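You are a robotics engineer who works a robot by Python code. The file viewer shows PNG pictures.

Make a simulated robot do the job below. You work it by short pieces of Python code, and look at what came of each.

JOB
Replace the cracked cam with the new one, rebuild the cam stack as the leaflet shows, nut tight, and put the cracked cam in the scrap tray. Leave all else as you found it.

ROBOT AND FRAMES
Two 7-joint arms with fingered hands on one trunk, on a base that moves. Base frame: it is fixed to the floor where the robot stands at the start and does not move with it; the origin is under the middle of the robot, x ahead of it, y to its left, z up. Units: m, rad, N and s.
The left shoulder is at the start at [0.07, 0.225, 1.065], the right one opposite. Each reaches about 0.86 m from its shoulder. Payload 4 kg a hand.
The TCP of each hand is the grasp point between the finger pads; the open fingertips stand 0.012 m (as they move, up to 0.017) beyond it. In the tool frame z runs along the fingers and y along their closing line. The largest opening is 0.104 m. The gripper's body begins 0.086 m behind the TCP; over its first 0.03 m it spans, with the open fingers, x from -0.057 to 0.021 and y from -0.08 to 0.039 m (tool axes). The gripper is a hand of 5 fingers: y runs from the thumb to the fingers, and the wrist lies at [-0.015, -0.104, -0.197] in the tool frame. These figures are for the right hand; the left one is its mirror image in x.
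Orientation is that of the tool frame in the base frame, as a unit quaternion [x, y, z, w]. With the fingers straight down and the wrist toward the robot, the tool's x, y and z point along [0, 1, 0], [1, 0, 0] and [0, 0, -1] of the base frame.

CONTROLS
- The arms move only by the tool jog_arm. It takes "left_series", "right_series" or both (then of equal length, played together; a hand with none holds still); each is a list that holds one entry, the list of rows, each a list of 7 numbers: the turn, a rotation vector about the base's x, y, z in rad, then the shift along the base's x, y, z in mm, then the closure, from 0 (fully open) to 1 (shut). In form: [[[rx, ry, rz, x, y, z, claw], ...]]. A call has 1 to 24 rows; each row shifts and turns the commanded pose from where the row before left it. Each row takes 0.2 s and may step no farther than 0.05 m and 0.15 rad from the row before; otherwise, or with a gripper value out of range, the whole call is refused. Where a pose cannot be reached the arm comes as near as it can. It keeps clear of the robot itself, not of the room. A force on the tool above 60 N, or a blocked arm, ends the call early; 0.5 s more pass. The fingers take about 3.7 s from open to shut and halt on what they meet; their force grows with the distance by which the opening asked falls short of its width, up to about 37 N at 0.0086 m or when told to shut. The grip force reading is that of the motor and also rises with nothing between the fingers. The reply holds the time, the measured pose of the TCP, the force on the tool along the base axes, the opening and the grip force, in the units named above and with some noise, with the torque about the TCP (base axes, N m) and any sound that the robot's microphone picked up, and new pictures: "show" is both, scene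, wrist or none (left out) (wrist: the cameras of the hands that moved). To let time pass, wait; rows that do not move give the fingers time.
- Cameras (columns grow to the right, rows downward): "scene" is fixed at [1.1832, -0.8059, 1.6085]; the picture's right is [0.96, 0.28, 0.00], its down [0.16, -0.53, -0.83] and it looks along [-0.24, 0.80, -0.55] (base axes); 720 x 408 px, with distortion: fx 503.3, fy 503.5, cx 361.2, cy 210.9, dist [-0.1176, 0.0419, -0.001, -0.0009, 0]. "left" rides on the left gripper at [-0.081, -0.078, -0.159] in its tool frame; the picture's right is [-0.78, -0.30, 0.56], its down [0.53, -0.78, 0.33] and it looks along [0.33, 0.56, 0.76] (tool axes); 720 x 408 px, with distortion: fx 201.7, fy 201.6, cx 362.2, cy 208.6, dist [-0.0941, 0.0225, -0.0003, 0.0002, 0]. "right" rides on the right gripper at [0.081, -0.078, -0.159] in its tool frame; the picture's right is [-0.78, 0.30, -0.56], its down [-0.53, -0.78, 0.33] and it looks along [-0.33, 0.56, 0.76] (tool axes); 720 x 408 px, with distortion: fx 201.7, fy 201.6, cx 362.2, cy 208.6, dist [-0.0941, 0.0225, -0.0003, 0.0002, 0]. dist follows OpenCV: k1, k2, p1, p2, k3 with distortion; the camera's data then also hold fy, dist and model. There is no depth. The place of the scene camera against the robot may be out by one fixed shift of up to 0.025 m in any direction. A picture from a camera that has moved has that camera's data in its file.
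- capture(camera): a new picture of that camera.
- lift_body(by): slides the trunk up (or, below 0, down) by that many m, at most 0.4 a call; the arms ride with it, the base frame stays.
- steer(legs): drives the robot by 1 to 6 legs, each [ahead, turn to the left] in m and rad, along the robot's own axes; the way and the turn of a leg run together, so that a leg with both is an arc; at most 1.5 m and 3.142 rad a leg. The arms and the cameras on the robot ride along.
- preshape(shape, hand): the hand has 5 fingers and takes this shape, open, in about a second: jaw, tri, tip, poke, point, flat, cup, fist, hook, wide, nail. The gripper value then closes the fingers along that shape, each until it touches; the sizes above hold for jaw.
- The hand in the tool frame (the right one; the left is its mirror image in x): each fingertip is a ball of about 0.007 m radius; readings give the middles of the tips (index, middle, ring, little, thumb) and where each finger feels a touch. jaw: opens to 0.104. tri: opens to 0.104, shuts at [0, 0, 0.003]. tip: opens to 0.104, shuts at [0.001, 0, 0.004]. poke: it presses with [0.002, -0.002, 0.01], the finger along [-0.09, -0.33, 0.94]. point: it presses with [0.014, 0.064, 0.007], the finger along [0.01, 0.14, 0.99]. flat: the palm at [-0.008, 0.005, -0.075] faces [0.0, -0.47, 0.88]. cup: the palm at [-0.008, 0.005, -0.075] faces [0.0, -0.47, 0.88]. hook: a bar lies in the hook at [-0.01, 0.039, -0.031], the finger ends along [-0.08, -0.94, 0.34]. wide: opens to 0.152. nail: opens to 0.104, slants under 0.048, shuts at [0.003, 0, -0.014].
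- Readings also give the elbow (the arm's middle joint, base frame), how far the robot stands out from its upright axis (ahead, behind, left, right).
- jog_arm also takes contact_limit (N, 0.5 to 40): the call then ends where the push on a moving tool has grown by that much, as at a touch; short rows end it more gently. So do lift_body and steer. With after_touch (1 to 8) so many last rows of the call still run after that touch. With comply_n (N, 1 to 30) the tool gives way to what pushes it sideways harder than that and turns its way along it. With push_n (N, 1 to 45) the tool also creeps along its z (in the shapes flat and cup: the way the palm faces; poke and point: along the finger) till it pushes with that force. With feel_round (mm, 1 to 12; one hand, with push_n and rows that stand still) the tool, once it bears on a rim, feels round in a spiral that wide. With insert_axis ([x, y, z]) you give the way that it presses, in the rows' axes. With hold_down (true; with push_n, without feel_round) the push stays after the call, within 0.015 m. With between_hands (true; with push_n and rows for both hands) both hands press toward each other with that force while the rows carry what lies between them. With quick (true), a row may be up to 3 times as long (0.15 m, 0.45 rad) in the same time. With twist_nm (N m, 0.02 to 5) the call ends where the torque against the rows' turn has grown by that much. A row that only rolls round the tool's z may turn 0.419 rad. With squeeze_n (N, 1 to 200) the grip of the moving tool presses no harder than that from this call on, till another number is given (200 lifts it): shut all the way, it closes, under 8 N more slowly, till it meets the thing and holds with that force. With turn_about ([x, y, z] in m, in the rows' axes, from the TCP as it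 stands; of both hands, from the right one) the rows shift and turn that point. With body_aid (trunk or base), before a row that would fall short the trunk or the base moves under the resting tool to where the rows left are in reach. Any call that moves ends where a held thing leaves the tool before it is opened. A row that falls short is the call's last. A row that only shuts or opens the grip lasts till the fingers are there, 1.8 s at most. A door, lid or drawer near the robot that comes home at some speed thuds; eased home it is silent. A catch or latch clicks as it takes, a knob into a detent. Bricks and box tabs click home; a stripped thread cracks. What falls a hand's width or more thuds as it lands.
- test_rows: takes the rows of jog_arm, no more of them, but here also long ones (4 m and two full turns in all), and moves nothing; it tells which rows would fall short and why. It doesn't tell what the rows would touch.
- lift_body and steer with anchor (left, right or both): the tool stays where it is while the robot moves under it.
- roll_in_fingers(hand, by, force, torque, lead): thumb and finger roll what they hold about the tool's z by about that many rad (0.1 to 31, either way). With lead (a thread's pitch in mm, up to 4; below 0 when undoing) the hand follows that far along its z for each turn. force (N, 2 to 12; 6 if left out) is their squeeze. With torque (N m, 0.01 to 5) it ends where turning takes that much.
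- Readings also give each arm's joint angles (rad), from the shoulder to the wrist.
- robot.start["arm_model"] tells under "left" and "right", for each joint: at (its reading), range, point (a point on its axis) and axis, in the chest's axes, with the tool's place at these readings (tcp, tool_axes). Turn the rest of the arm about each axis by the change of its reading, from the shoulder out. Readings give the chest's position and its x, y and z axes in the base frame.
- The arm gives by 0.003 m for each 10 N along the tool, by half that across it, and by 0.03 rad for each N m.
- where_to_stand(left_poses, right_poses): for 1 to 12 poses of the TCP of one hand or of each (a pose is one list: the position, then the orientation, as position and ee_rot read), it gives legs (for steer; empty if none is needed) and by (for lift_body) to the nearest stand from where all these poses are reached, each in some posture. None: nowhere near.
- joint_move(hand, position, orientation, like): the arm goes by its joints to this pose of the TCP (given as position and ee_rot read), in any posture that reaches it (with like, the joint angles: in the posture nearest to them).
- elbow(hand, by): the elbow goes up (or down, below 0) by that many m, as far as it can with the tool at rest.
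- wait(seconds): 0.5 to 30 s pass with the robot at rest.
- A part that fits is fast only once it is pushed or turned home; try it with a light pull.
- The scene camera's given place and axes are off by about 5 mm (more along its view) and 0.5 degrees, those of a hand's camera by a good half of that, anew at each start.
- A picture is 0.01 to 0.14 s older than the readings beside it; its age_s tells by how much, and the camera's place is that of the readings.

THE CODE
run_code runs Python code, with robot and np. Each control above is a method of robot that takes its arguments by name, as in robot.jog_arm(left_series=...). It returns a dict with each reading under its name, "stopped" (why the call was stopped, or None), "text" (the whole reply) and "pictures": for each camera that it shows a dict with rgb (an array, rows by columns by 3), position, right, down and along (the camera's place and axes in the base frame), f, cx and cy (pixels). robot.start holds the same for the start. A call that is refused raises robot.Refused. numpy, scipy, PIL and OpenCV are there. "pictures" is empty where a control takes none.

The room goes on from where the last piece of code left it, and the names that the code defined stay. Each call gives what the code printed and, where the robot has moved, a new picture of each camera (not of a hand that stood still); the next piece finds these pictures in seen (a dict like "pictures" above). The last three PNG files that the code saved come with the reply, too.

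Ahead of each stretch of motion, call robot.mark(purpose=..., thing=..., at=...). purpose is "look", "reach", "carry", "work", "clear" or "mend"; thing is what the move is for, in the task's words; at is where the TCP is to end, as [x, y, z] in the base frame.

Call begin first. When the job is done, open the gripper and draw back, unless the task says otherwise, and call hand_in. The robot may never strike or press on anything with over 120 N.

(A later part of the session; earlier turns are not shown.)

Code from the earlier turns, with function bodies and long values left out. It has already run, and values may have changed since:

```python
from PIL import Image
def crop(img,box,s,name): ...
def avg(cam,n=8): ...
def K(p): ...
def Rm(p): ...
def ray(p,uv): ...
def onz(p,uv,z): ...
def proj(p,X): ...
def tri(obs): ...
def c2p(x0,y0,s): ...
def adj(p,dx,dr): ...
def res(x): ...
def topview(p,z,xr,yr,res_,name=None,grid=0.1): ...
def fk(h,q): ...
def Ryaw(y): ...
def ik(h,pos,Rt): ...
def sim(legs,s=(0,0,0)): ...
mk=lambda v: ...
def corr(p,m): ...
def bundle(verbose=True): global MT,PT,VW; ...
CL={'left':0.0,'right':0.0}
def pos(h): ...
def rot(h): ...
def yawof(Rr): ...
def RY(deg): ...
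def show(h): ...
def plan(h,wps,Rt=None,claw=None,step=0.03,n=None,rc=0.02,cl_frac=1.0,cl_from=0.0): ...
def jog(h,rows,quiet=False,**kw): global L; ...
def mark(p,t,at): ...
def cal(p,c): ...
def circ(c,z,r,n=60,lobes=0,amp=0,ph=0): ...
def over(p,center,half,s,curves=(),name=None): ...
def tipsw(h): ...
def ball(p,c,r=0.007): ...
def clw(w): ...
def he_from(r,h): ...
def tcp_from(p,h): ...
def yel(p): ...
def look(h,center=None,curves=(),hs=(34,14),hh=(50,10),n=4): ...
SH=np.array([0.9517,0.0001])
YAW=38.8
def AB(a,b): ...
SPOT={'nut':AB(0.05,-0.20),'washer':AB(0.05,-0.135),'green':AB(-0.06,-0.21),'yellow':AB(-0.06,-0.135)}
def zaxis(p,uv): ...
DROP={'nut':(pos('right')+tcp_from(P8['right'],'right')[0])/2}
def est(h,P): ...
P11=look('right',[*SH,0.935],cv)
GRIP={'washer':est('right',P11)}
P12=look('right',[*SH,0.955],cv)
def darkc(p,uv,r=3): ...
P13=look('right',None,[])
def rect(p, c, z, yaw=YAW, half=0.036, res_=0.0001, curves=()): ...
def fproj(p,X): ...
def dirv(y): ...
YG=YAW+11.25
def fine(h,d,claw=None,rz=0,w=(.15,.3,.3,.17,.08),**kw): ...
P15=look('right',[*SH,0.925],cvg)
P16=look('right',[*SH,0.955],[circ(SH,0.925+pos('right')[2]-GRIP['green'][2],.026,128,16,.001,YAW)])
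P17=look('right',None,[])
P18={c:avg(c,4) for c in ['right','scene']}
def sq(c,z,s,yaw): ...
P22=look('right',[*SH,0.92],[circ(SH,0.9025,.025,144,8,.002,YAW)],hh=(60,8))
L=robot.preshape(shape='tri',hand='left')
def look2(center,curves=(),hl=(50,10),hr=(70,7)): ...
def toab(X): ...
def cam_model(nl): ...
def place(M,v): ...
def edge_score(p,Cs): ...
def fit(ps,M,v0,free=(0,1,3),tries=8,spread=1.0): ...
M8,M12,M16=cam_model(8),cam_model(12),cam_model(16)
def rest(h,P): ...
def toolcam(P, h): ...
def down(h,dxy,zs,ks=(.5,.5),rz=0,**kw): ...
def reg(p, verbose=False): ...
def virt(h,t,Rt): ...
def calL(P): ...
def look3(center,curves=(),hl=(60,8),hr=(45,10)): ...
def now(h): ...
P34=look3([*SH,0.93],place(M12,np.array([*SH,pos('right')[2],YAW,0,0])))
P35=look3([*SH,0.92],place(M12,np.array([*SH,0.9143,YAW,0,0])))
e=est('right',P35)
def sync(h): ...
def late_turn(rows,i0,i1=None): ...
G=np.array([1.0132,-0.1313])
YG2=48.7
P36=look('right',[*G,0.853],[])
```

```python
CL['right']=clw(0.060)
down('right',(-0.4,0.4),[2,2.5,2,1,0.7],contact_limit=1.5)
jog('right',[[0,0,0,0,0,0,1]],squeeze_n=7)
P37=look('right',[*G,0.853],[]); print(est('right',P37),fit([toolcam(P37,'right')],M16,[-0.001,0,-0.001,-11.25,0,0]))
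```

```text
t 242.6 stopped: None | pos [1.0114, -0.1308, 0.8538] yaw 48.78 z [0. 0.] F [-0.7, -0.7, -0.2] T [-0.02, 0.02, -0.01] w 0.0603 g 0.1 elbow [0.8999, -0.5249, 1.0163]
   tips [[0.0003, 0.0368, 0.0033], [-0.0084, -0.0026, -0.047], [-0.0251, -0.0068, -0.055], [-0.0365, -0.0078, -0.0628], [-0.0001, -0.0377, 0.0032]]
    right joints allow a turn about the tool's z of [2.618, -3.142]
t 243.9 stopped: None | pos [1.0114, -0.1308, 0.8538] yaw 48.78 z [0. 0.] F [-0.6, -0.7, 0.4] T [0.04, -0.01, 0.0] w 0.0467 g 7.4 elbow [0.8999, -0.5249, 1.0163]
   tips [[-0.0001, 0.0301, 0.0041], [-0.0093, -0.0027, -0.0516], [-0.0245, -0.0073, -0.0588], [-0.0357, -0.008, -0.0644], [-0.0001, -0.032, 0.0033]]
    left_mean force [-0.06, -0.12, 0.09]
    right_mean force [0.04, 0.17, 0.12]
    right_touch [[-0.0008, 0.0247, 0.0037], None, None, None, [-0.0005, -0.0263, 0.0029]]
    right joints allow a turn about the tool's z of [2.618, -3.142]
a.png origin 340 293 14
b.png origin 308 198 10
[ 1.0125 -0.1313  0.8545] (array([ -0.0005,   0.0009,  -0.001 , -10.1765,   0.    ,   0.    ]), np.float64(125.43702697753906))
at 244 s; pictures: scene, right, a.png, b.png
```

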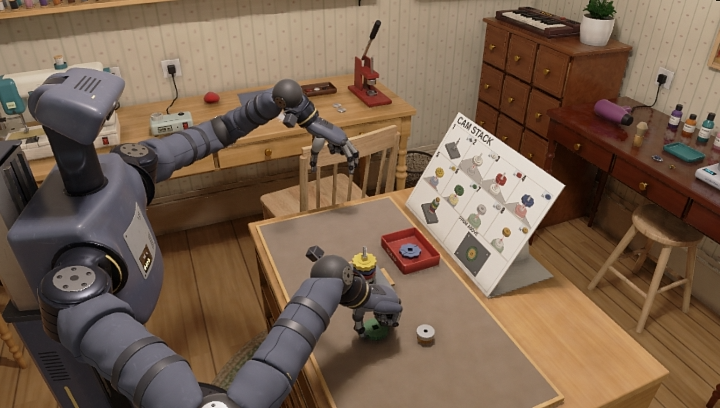

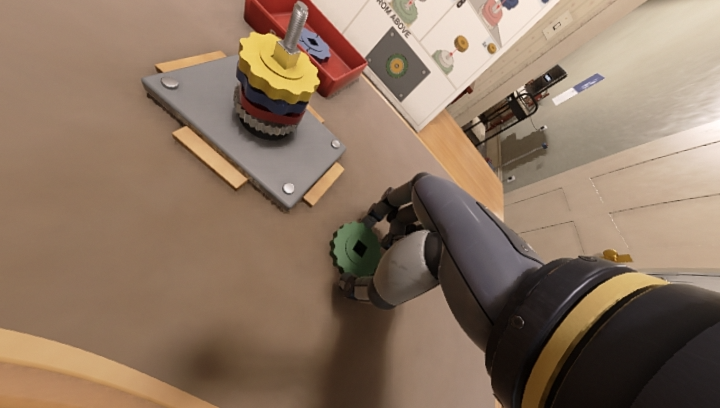

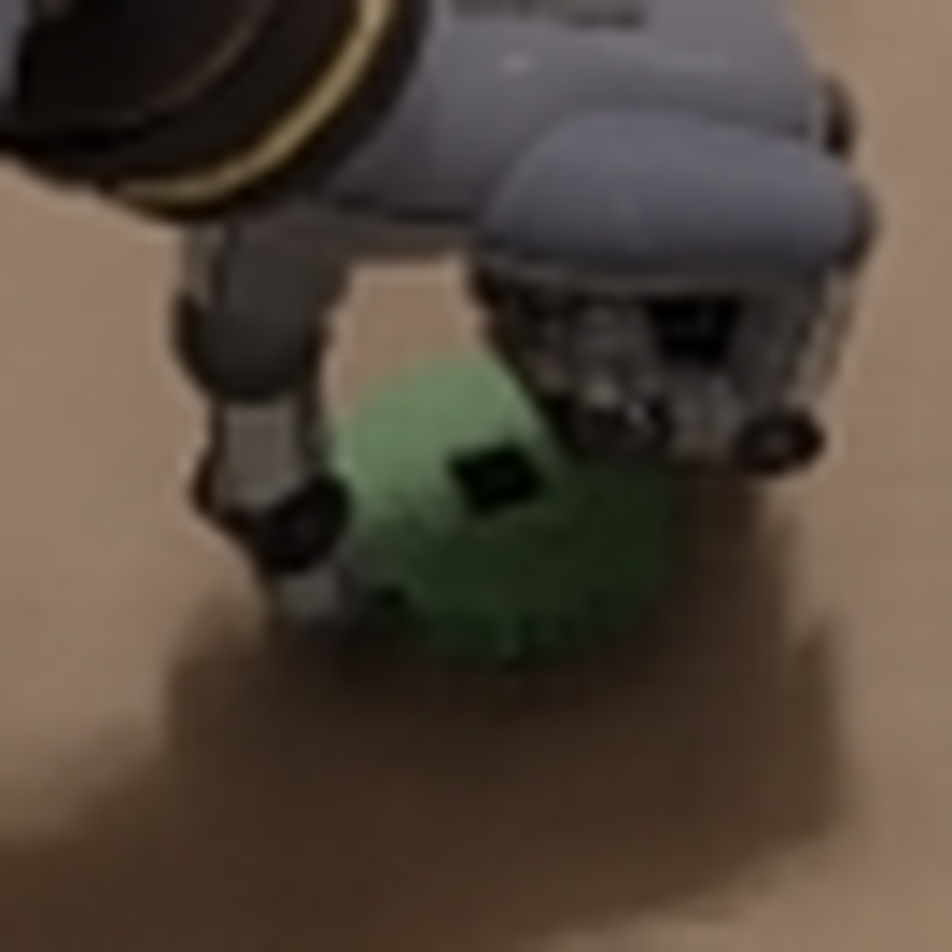

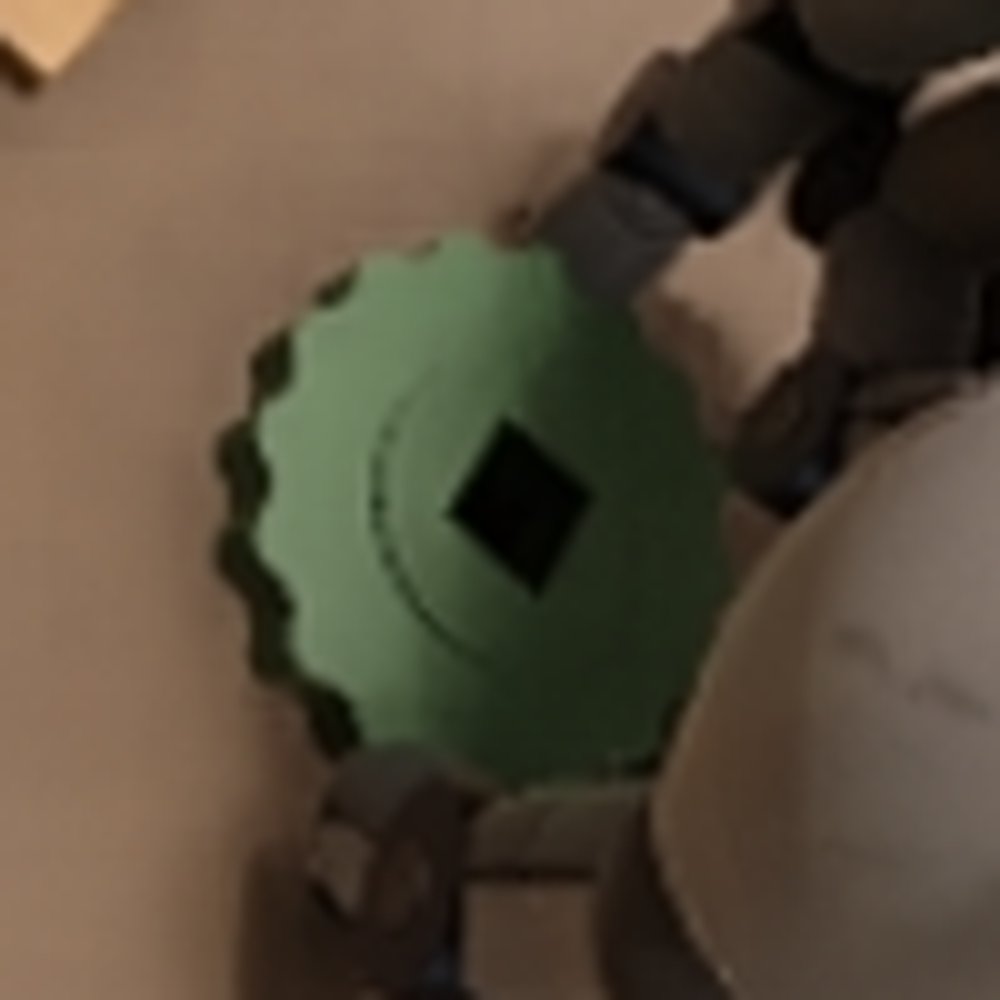

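```python
G=np.array([0.9520,0.0005]); sync('right')
mark('carry','green cam',[*G,0.926])
jog('right',plan('right',[[*pos('right')[:2],0.975],[*G,0.985],[*G,0.972]],None,rc=0.035,n=15))
down('right',(0,0),[2,2.5,1.5],contact_limit=3)
e=now('right'); print(e,G)
if np.linalg.norm(e[:2]-G)<0.0018 and L['stopped'] is None:
    down('right',(G-e[:2])*600,[2,3,4,4,4,4,2],contact_limit=3)
P38=look3([*SH,0.93],place(M16,np.array([*SH,pos('right')[2],YAW,0,0])))
e=est('right',P38); print(e,fit([toolcam(P38,'right')],M16,[-0.001,0,-0.001,-11.25,0,0]))
for p in [calL(P38),cal(P38['right'],'right')]: print(*fit([p],M16,[*SH,e[2]-.0005,YAW,0,0]))
```

```text
t 247.5 stopped: None | pos [0.951, 0.0002, 0.971] yaw 48.78 z [ 0.0019 -0.0007] F [-0.6, 0.2, -0.1] T [0.0, 0.03, 0.0] w 0.0457 g 7.1 elbow [0.9167, -0.3851, 1.081]
   tips [[-0.0001, 0.0301, 0.0041], [-0.0088, -0.002, -0.0589], [-0.0251, -0.0043, -0.0645], [-0.0367, -0.0061, -0.0702], [0.0009, -0.0321, 0.0024]]
    right_touch [[0.0003, 0.0249, 0.0042], None, None, None, [0.0002, -0.0274, 0.0028]]
    right joints allow a turn about the tool's z of [2.094, -2.094]
t 248.6 stopped: None | pos [0.9519, 0.0022, 0.9662] yaw 48.78 z [ 0.0019 -0.0007] F [0.2, -0.4, -0.9] T [0.03, 0.01, -0.01] w 0.0457 g 7.0 elbow [0.918, -0.3856, 1.0779]
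   tips [[-0.0001, 0.0301, 0.0041], [-0.0088, -0.002, -0.0589], [-0.0251, -0.0043, -0.0645], [-0.0367, -0.0061, -0.0702], [0.0009, -0.0321, 0.0024]]
    right_touch [[-0.0002, 0.0253, 0.004], None, None, None, [0.0005, -0.0277, 0.0031]]
    right joints allow a turn about the tool's z of [2.094, -2.094]
[0.9521 0.0013 0.9659] [0.952  0.0005]
t 250.5 stopped: None | pos [0.952, 0.001, 0.9436] yaw 48.78 z [0. 0.] F [0.2, 0.1, -1.1] T [-0.03, 0.03, -0.01] w 0.0457 g 7.0 elbow [0.9157, -0.3885, 1.0625]
   tips [[-0.0001, 0.0301, 0.0041], [-0.0088, -0.002, -0.0589], [-0.0251, -0.0043, -0.0645], [-0.0367, -0.0061, -0.0702], [0.0009, -0.0321, 0.0024]]
    right_touch [[-0.0002, 0.0259, 0.004], None, None, None, [0.0019, -0.0272, 0.0031]]
    right joints allow a turn about the tool's z of [2.269, -2.094]
a.png origin 515 -2 8
b.png origin 306 204 10
c.png origin 333 224 15
[0.9523 0.0001 0.9432] (array([ -0.0007,   0.0018,  -0.001 , -11.7038,   0.    ,   0.    ]), np.float64(125.23466491699219))
[ 0.9513  0.0014  0.9427 37.2957  0.      0.    ] 115.39320373535156
[ 0.9502 -0.      0.9427 36.902   0.      0.    ] 122.5761489868164
at 251 s; pictures: scene, right, a.png, b.png, c.png
```

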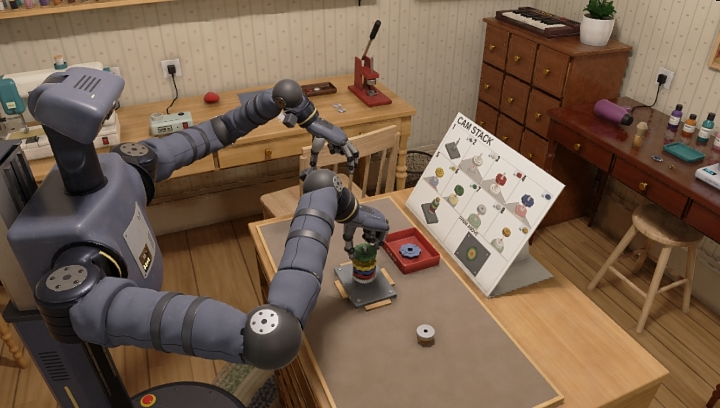

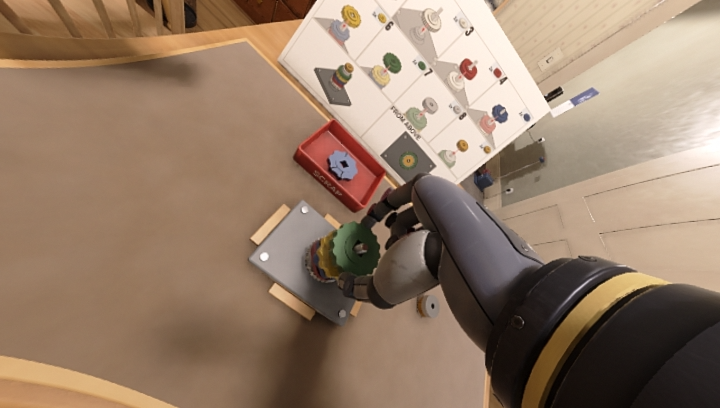

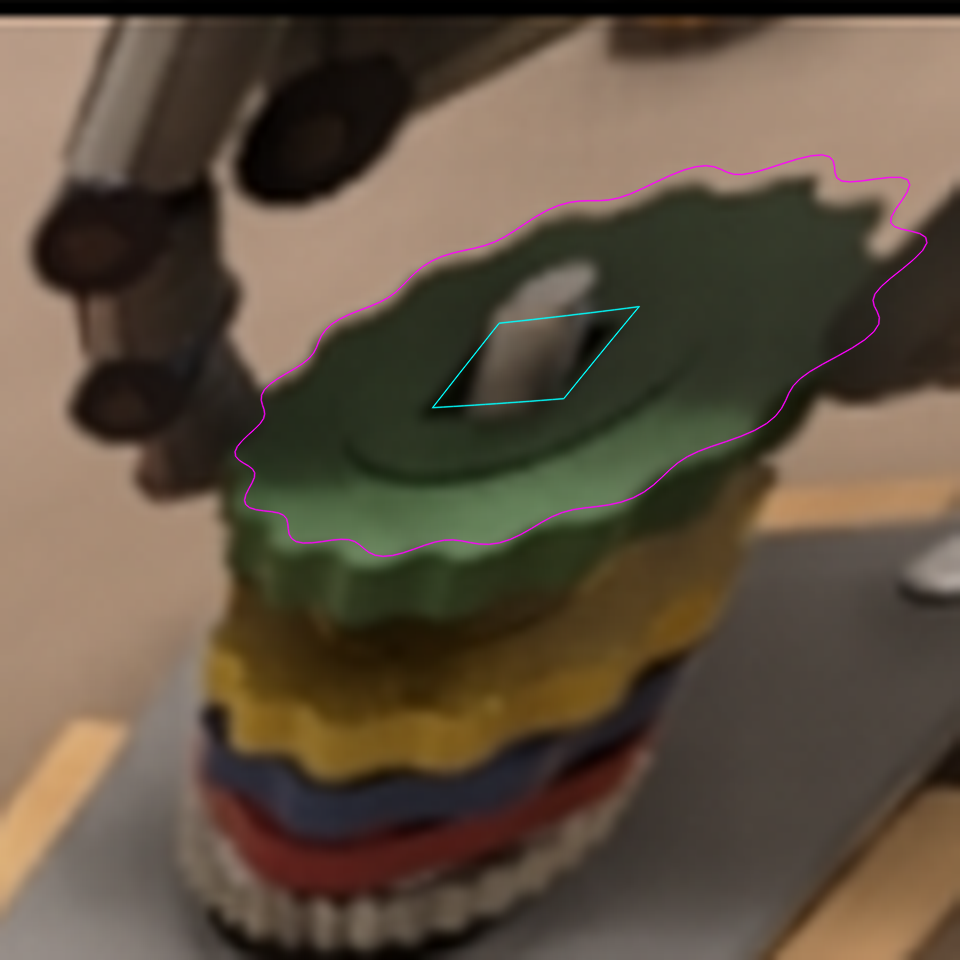

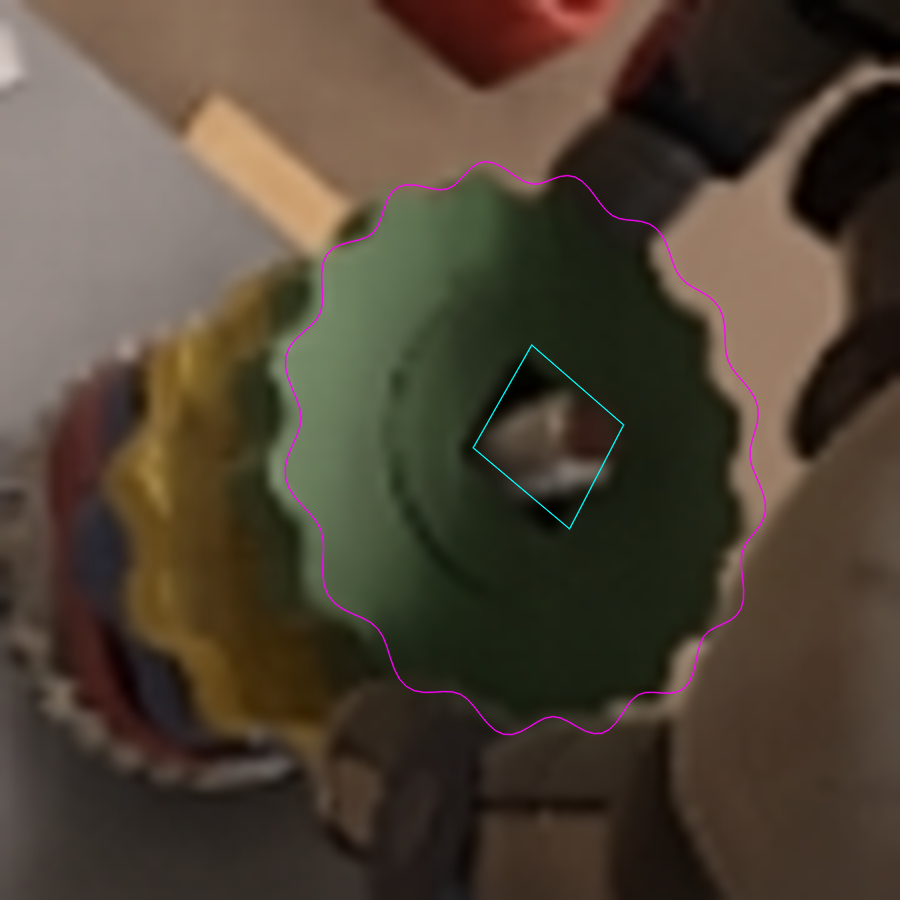

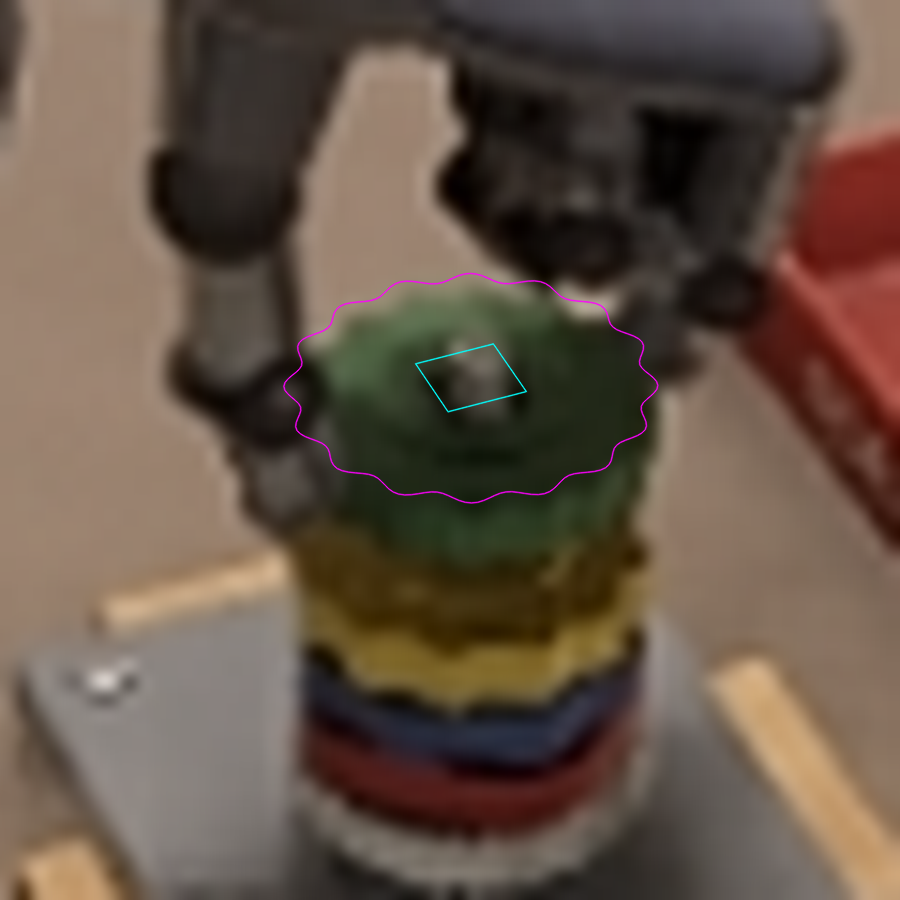

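```python
def three(P): return [calL(P),cal(P['right'],'right'),cal(P['scene'],'scene')]
vy,_=fit(three(P35),M12,[*SH,0.915,YAW,0,0],free=range(6)); print('yellow seated',vy)
vg,_=fit(three(P38),M16,[*SH,0.941,37.2,0,0],free=range(6)); print('green',vg)
d=(vy-vg)[:2]*1000; print(d)
assert np.linalg.norm(d)<1.5
down('right',d*0.7,[0.5,1,1.5,1.5,1.5,1.5,2,2,2,1.5,1.5,1,1,1],ks=(.4,.4,.2),rz=1.8,contact_limit=3)
P39=look3([*SH,0.92],place(M16,np.array([*SH,0.926,YAW,0,0])))
print(est('right',P39),fit(three(P39),M16,[*SH,pos('right')[2]-.001,YAW,0,0],free=range(6)))
```

```text
yellow seated [ 0.9503  0.0007  0.9161 38.9911  0.726   0.7531]
green [ 0.952   0.0002  0.9409 36.8289 -0.2768  0.4942]
[-1.7299  0.5347]
Traceback (most recent call last):
  File "code52", line 6, in <module>
    assert np.linalg.norm(d)<1.5
           ^^^^^^^^^^^^^^^^^^^^^
AssertionError
at 251 s; pictures: none, as the robot has not moved
```

```python
for p,q in zip(three(P35),three(P38)):
    a=fit([p],M12,[*SH,0.9148,YAW,0,0])[0]
    print(a[:4],[((fit([q],M16,[*SH,z,37.2,0,0])[0]-a)[:2]*1000).round(1) for z in (0.9405,0.9415)])
a=np.vstack([np.hstack([rect(p,SH,z,half=0.016,res_=0.00007) for p in three(P)]) for P,z in [(P34,0.9452),(P38,0.9425)]])
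Image.fromarray(np.clip(a.astype(float)*1.5,0,255).astype(np.uint8)).save('a.png')
```

```text
[ 0.9524 -0.0003  0.9148 39.3008] [array([1.1, 0.1]), array([0.1, 0.8])]
[ 0.9506  0.001   0.9148 39.0746] [array([ 1.1, -1. ]), array([ 0.4, -1. ])]
[ 0.9516  0.0017  0.9148 33.7318] [array([ 1.3, -1.7]), array([ 1.6, -3. ])]
at 251 s; pictures: a.png
```

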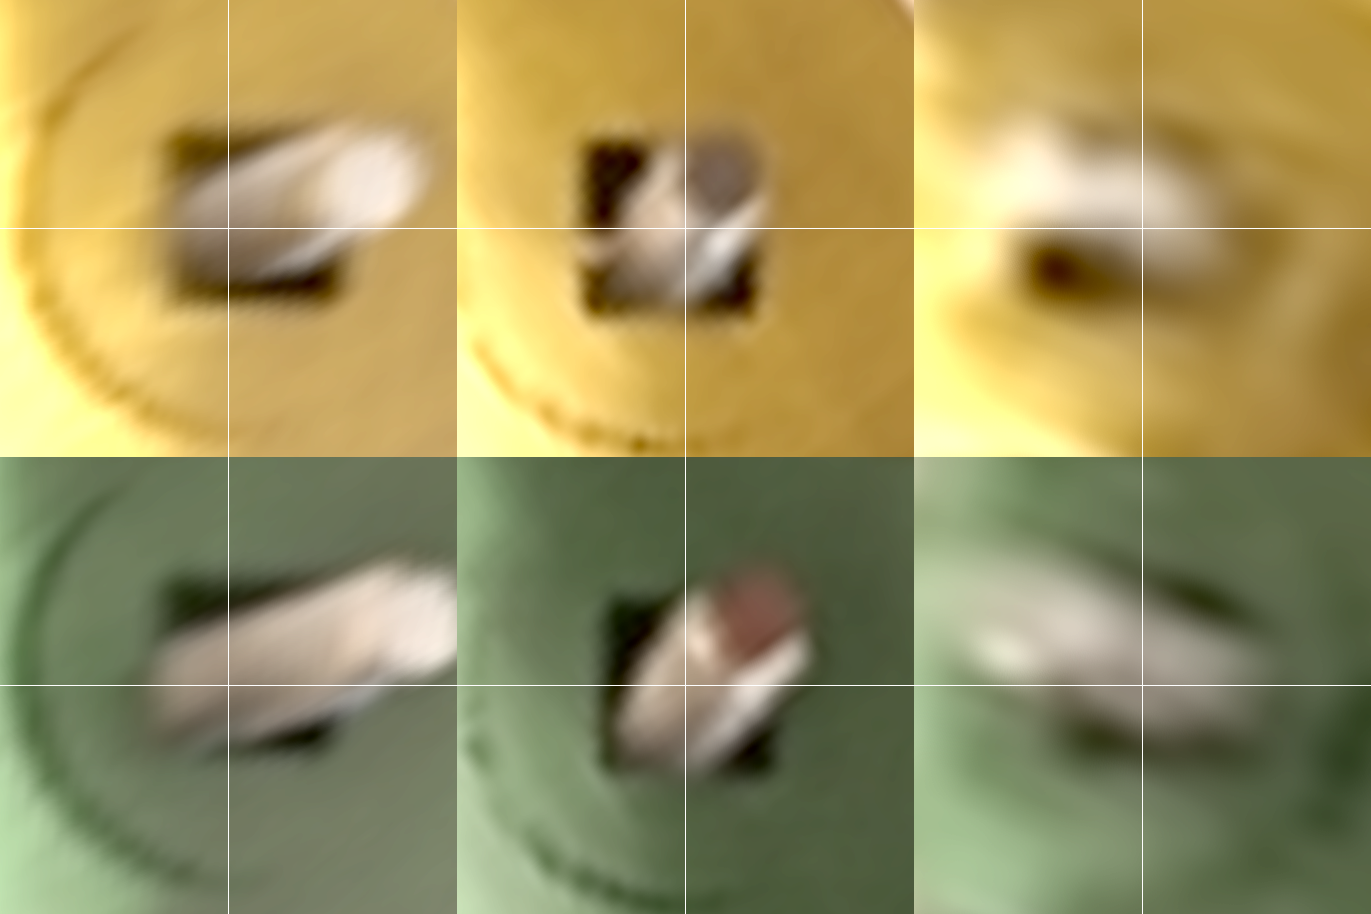

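```python
down('right',(-0.55,-0.25),[0.5,1,1.5,1.5,1.5,1.5,2,2,2,1.5,1.5,1,1,1],ks=(.4,.4,.2),rz=1.8,contact_limit=3)
P39=look3([*SH,0.92],place(M16,np.array([*SH,0.926,YAW,0,0])))
print(est('right',P39),fit(three(P39),M16,[*SH,pos('right')[2]-.001,YAW,0,0],free=range(6)))
```

```text
t 253.6 stopped: stopped in row 13 (right hand): the force on the tool changed by as much as was asked; the commanded pose now lies on the row's line, as far along as the tool got | pos [0.9502, -0.0014, 0.9281] yaw 50.12 z [0.0026 0.0012] F [0.1, 0.1, 1.7] T [0.01, -0.02, 0.0] w 0.0457 g 7.2 elbow [0.9169, -0.3915, 1.0544]
   tips [[-0.0001, 0.0301, 0.0041], [-0.0088, -0.002, -0.0589], [-0.0251, -0.0043, -0.0645], [-0.0367, -0.0061, -0.0702], [0.0001, -0.0321, 0.0036]]
    right_touch [[0.0005, 0.0254, 0.0045], None, None, None, [0.0005, -0.0274, 0.0029]]
    right joints allow a turn about the tool's z of [2.269, -2.094]
    stopped in row 13 (right hand) the force on the tool changed by as much as was asked; the commanded pose now lies on the row's line, as far along as the tool got
a.png origin 513 5 8
b.png origin 309 204 10
c.png origin 333 227 15
[ 0.9514 -0.0011  0.9282] (array([ 0.9521, -0.0004,  0.9266, 39.0988, -1.1641,  1.0611]), np.float64(310.4471435546875))
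at 254 s; pictures: scene, right, a.png, b.png, c.png
```

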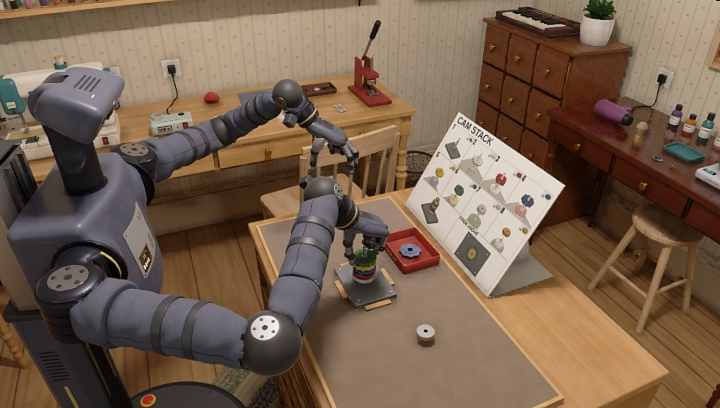

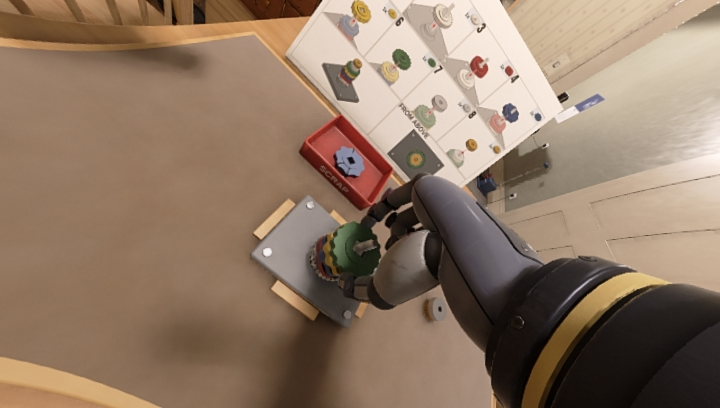

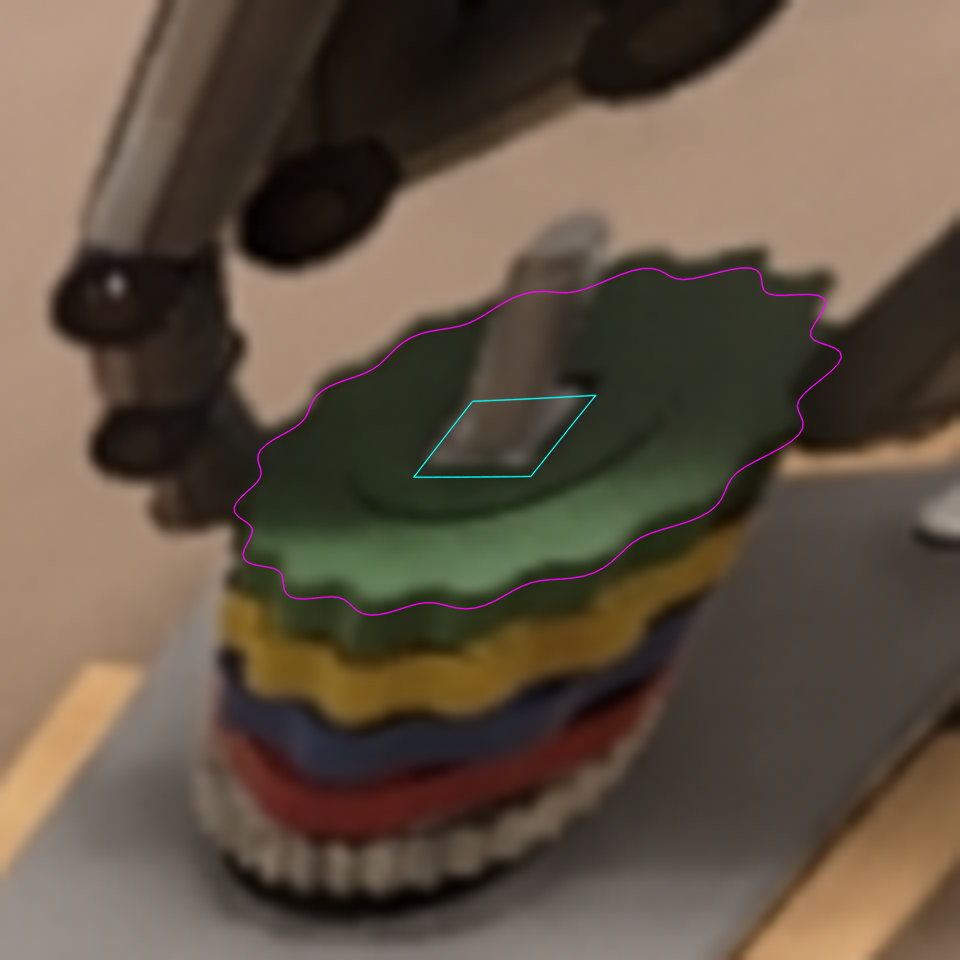

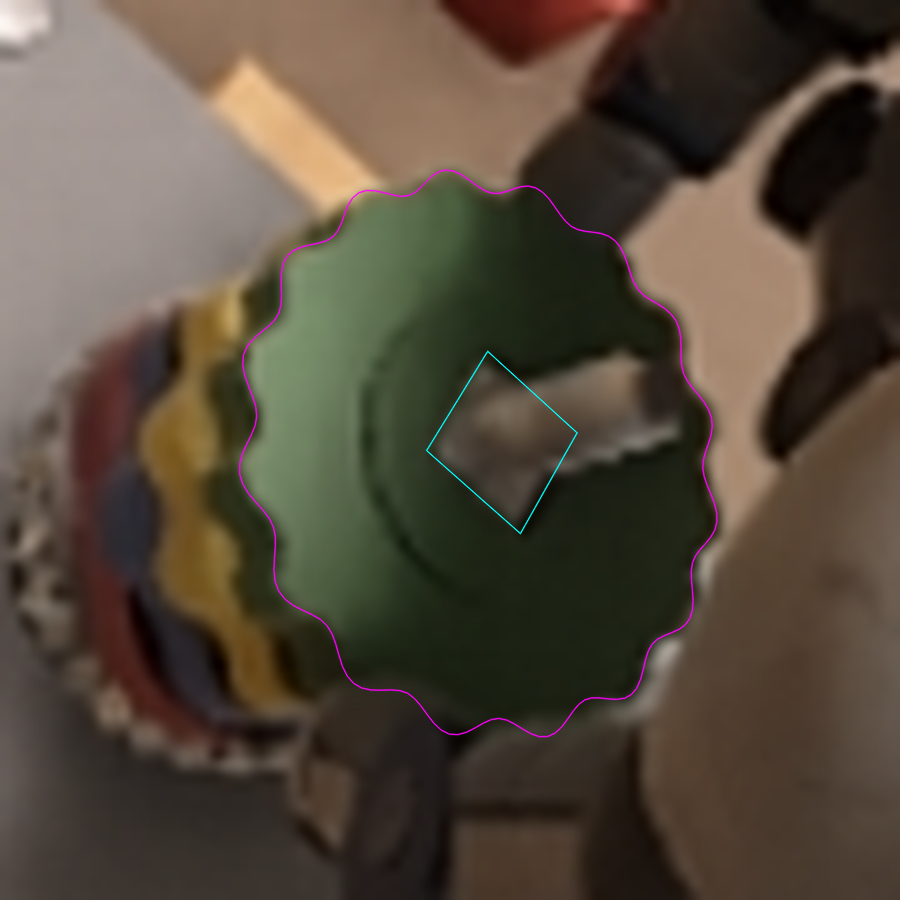

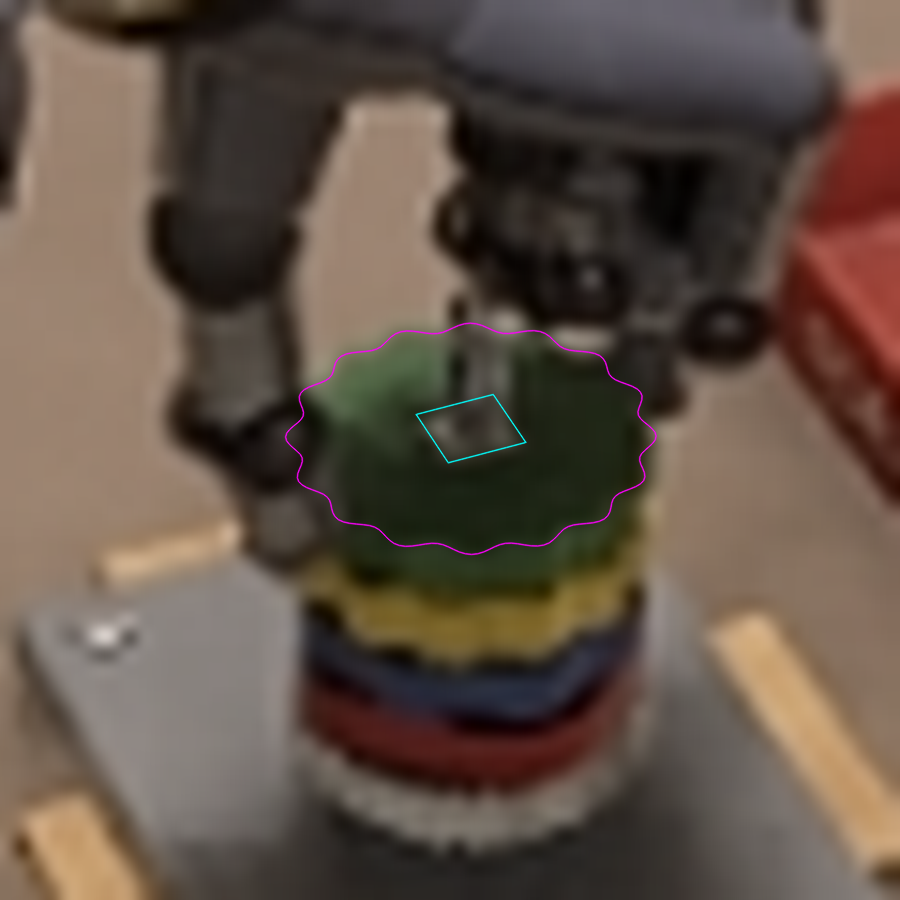

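```python
MW=[circ([0,0],0,0.018,96),circ([0,0],0,0.0045,32)]
MN=[circ([0,0],0,0.0152,96),circ([0,0],0,0.0042,32)]
for p in [cal(P39['scene'],'scene'),cal(P39['right'],'right'),cal(P22['right'],'right'),cal(P13['right'],'right')]: print(fit([p],MW,[1.1146,-0.1256,0.863,0,0,0],free=(0,1)))
for P in (P11,P12,P13): print(fit([toolcam(P,'right')],MW,[-.002,0.002,-0.001,0,0,0],free=(0,1)))
mark('clear','green cam',[*SH,0.975])
jog('right',[[0,0,0,0,0,0,clw(0.063)]],quiet=True); sync('right')
YW_=45; G=np.array([1.1146,-0.1252])+0.0012*dirv(YW_)
mark('reach','washer',[*G,0.864])
jog('right',late_turn(plan('right',[[*pos('right')[:2],0.977],[*G,0.96],[*G,0.885]],RY(YW_),clw(0.047),rc=0.03,n=16,cl_from=0.35,cl_frac=0.85),4,14))
down('right',(0,0),[3,4,3,2],contact_limit=2)
P40=look('right',[*G,0.863],[]); print(est('right',P40),G,fit([toolcam(P40,'right')],MW,[-0.001,0,0.8635-est('right',P40)[2],0,0,0],free=(0,1)))
```

```text
(array([ 1.1145, -0.1215,  0.863 ,  0.    ,  0.    ,  0.    ]), np.float64(79.15656280517578))
(array([ 1.1181, -0.1254,  0.863 ,  0.    ,  0.    ,  0.    ]), np.float64(45.85791015625))
(array([ 1.1162, -0.1228,  0.863 ,  0.    ,  0.    ,  0.    ]), np.float64(65.36076354980469))
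(array([ 1.1163, -0.1234,  0.863 ,  0.    ,  0.    ,  0.    ]), np.float64(68.37236022949219))
(array([-0.0005,  0.002 , -0.001 ,  0.    ,  0.    ,  0.    ]), np.float64(60.01386260986328))
(array([-0.0015,  0.0028, -0.001 ,  0.    ,  0.    ,  0.    ]), np.float64(53.57880783081055))
(array([-0.0005,  0.0024, -0.001 ,  0.    ,  0.    ,  0.    ]), np.float64(68.19560241699219))
t 258.8 stopped: None | pos [1.1151, -0.1234, 0.8838] yaw 45.08 z [-0.0003  0.0045] F [0.1, -1.3, 0.2] T [0.03, 0.01, -0.01] w 0.0459 g 0.0 elbow [0.908, -0.4801, 1.0263]
   tips [[0.0001, 0.0295, 0.0031], [-0.0095, -0.0047, -0.0472], [-0.025, -0.0063, -0.0552], [-0.0357, -0.0077, -0.0616], [0.0002, -0.0325, 0.0032]]
    right joints allow a turn about the tool's z of [2.269, -1.396]
t 260.1 stopped: None | pos [1.1152, -0.1232, 0.8726] yaw 45.08 z [0.0008 0.0018] F [0.5, -0.3, -0.9] T [-0.01, 0.02, 0.02] w 0.0459 g 0.0 elbow [0.9071, -0.4782, 1.0253]
   tips [[0.0001, 0.0295, 0.0031], [-0.0095, -0.0047, -0.0472], [-0.025, -0.0063, -0.0552], [-0.0357, -0.0077, -0.0616], [0.0002, -0.0325, 0.0032]]
    right joints allow a turn about the tool's z of [2.269, -1.396]
a.png origin 391 297 14
b.png origin 302 199 10
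[ 1.1157 -0.1241  0.8735] [ 1.1154 -0.1244] (array([-0.0003, -0.0005, -0.01  ,  0.    ,  0.    ,  0.    ]), np.float64(73.29226684570312))
at 260 s; pictures: scene, right, a.png, b.png
```

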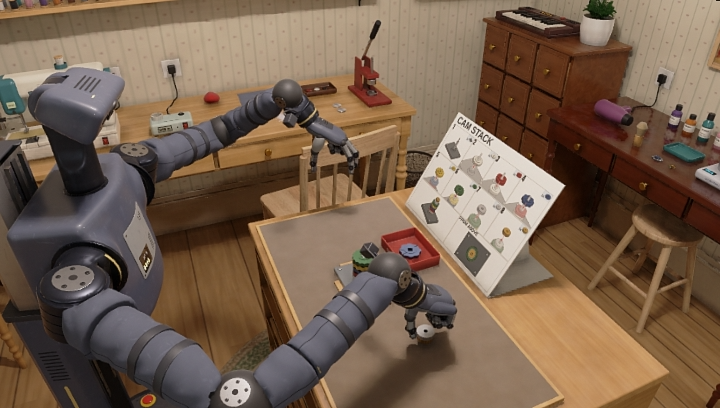

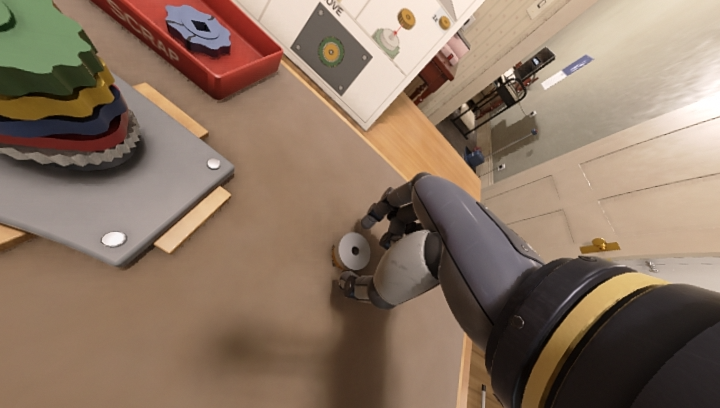

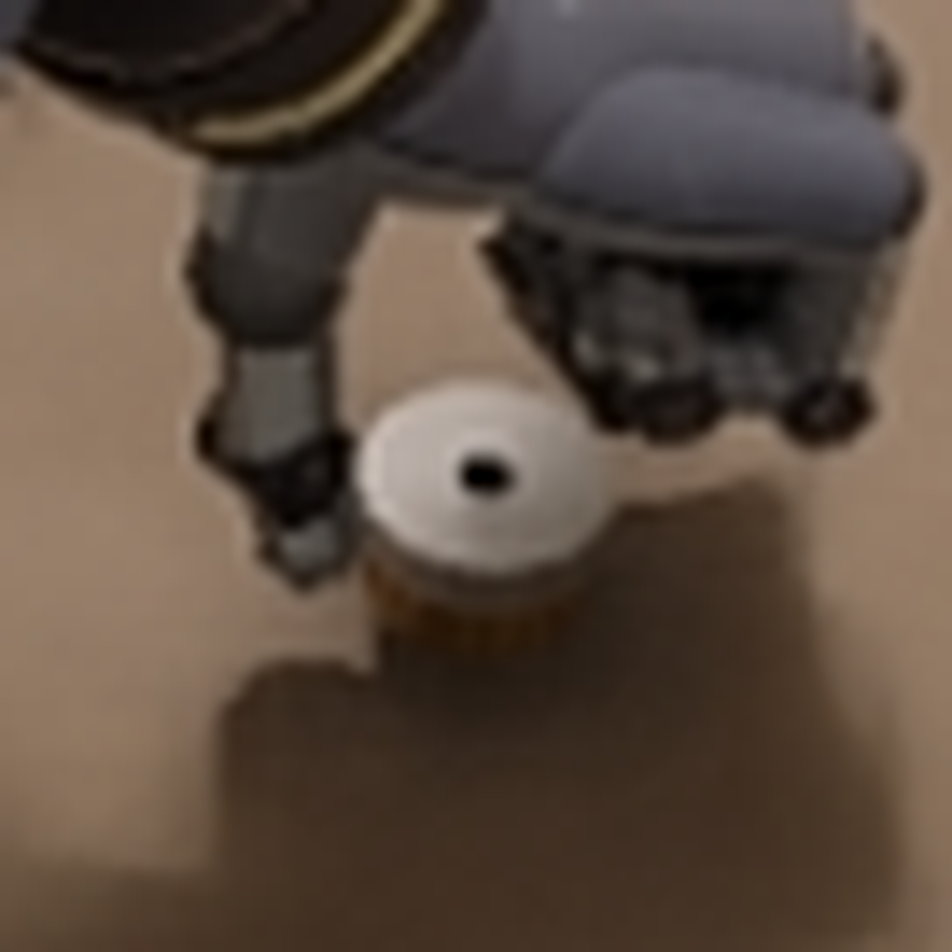

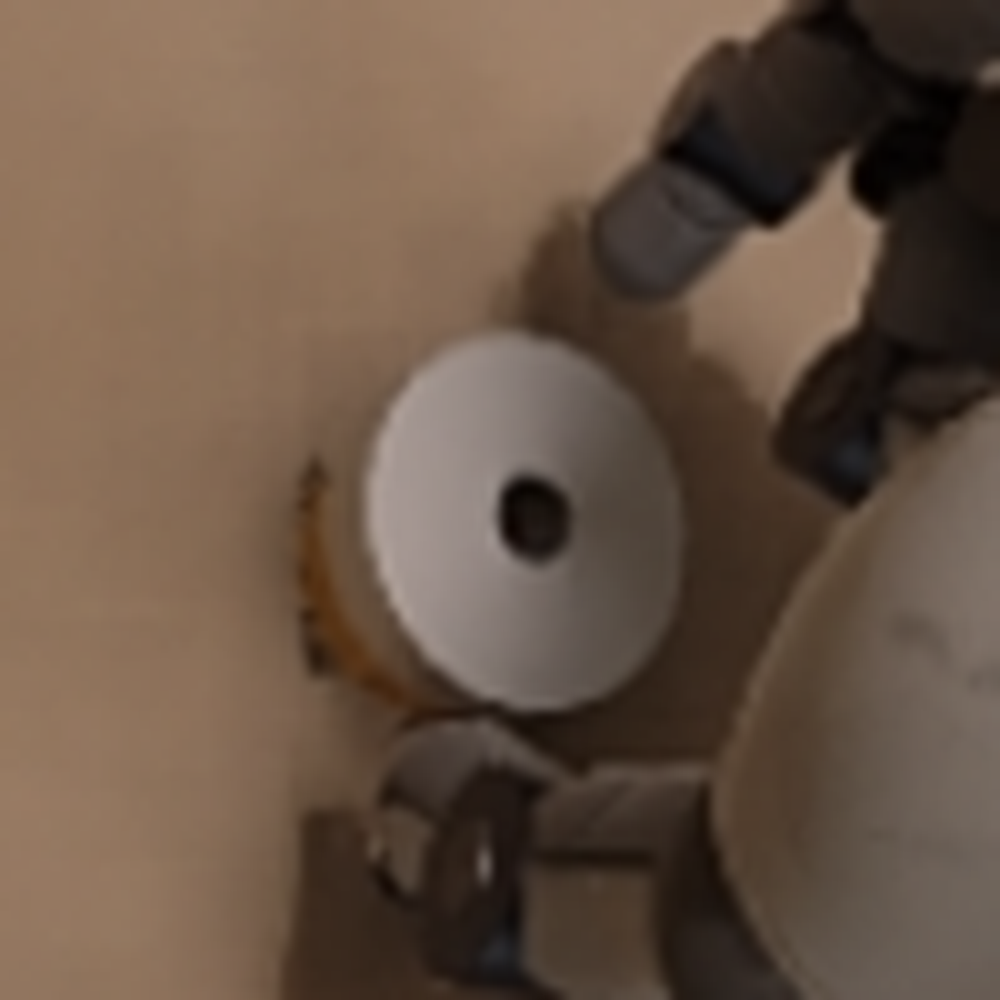

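```python
CL['right']=clw(0.043)
down('right',(0.5,-0.4),[2,3,2.5,1.7])
jog('right',[[0,0,0,0,0,0,1]],squeeze_n=7)
P41={c:avg(c,4) for c in ['right','scene']}; P41['L']=L
v=fit([toolcam(P41,'right')],MW,[-.001,0.0,-0.001,0,0,0],free=(0,1))[0]; print(v,est('right',P41))
# on the stud earlier: TCP GRIP['washer'], in-hand (-0.0005,0.002) at yaw 39
APP=(GRIP['washer'][:2]-0.0005*dirv(39)+0.002*dirv(129)); print(APP)
G=(APP+SH)/2-v[0]*dirv(YW_)-v[1]*dirv(YW_+90); sync('right')
mark('carry','washer',[*G,0.937])
jog('right',plan('right',[[*pos('right')[:2],0.93],[*AB(0.02,-0.08),0.985],[*G,0.985],[*G,0.972]],None,rc=0.035,n=17))
down('right',(0,0),[2,2.5,2,1],contact_limit=2)
P42=look3([*SH,0.955],place(MW,np.array([*SH,pos('right')[2]-0.001,0,0,0])),hl=(50,9),hr=(36,13))
e=est('right',P42); print(e,G,fit([toolcam(P42,'right')],MW,[-.001,0.0,-0.001,0,0,0],free=(0,1)))
```

```text
t 261.2 stopped: None | pos [1.1153, -0.1263, 0.8623] yaw 45.08 z [0.0008 0.0018] F [-0.3, -0.2, 0.1] T [0.0, 0.01, 0.03] w 0.043 g 0.0 elbow [0.9085, -0.4855, 1.0239]
   tips [[0.0004, 0.029, 0.0042], [-0.0095, -0.0047, -0.0472], [-0.025, -0.0063, -0.0552], [-0.0376, -0.0075, -0.0615], [0.0, -0.0288, 0.0034]]
    right joints allow a turn about the tool's z of [2.269, -1.396]
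t 262.5 stopped: None | pos [1.1153, -0.1263, 0.8623] yaw 45.08 z [-0.0003  0.0045] F [-0.3, 0.5, -0.4] T [-0.02, -0.04, 0.01] w 0.0319 g 7.5 elbow [0.9085, -0.4855, 1.0239]
   tips [[-0.0001, 0.0208, 0.0041], [-0.009, -0.0043, -0.0519], [-0.0248, -0.0072, -0.059], [-0.0358, -0.0079, -0.0659], [-0.0001, -0.0228, 0.0028]]
    left_mean force [0.03, 0.09, -0.16]
    right_mean force [-0.17, -0.28, 0.06]
    right_touch [[-0.0011, 0.0174, 0.0042], None, None, None, [0.0012, -0.0175, 0.0029]]
    right joints allow a turn about the tool's z of [2.269, -1.396]
[ 0.0011  0.0002 -0.001   0.      0.      0.    ] [ 1.1163 -0.1259  0.8624]
[0.9515 0.0011]
t 266.4 stopped: None | pos [0.9488, 0.0023, 0.973] yaw 45.08 z [0.0008 0.0018] F [0.3, -0.1, -1.1] T [0.0, 0.01, -0.03] w 0.032 g 7.3 elbow [0.916, -0.3794, 1.0796]
   tips [[-0.0001, 0.0208, 0.0041], [-0.009, -0.0033, -0.0584], [-0.0249, -0.0042, -0.067], [-0.0368, -0.0056, -0.0702], [-0.0001, -0.0228, 0.0028]]
    right_touch [[-0.0005, 0.0171, 0.0044], None, None, None, [0.0024, -0.0187, 0.0036]]
    right joints allow a turn about the tool's z of [2.094, -2.094]
t 267.7 stopped: None | pos [0.9504, 0.0021, 0.9646] yaw 45.08 z [-0.0003  0.0045] F [0.6, 0.1, -0.5] T [-0.08, 0.01, 0.0] w 0.032 g 6.9 elbow [0.9177, -0.3807, 1.0774]
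   tips [[-0.0001, 0.0208, 0.0041], [-0.009, -0.0033, -0.0584], [-0.0249, -0.0042, -0.067], [-0.0368, -0.0056, -0.0702], [-0.0001, -0.0228, 0.0028]]
    right_touch [[-0.001, 0.0165, 0.0046], None, None, None, [0.0022, -0.0173, 0.0028]]
    right joints allow a turn about the tool's z of [2.094, -2.094]
a.png origin 534 -18 9
b.png origin 317 215 13
c.png origin 333 214 15
[0.9511 0.0015 0.9659] [ 0.951  -0.0003] (array([ 0.0012,  0.0002, -0.001 ,  0.    ,  0.    ,  0.    ]), np.float64(57.901092529296875))
at 268 s; pictures: scene, right, a.png, b.png, c.png
```

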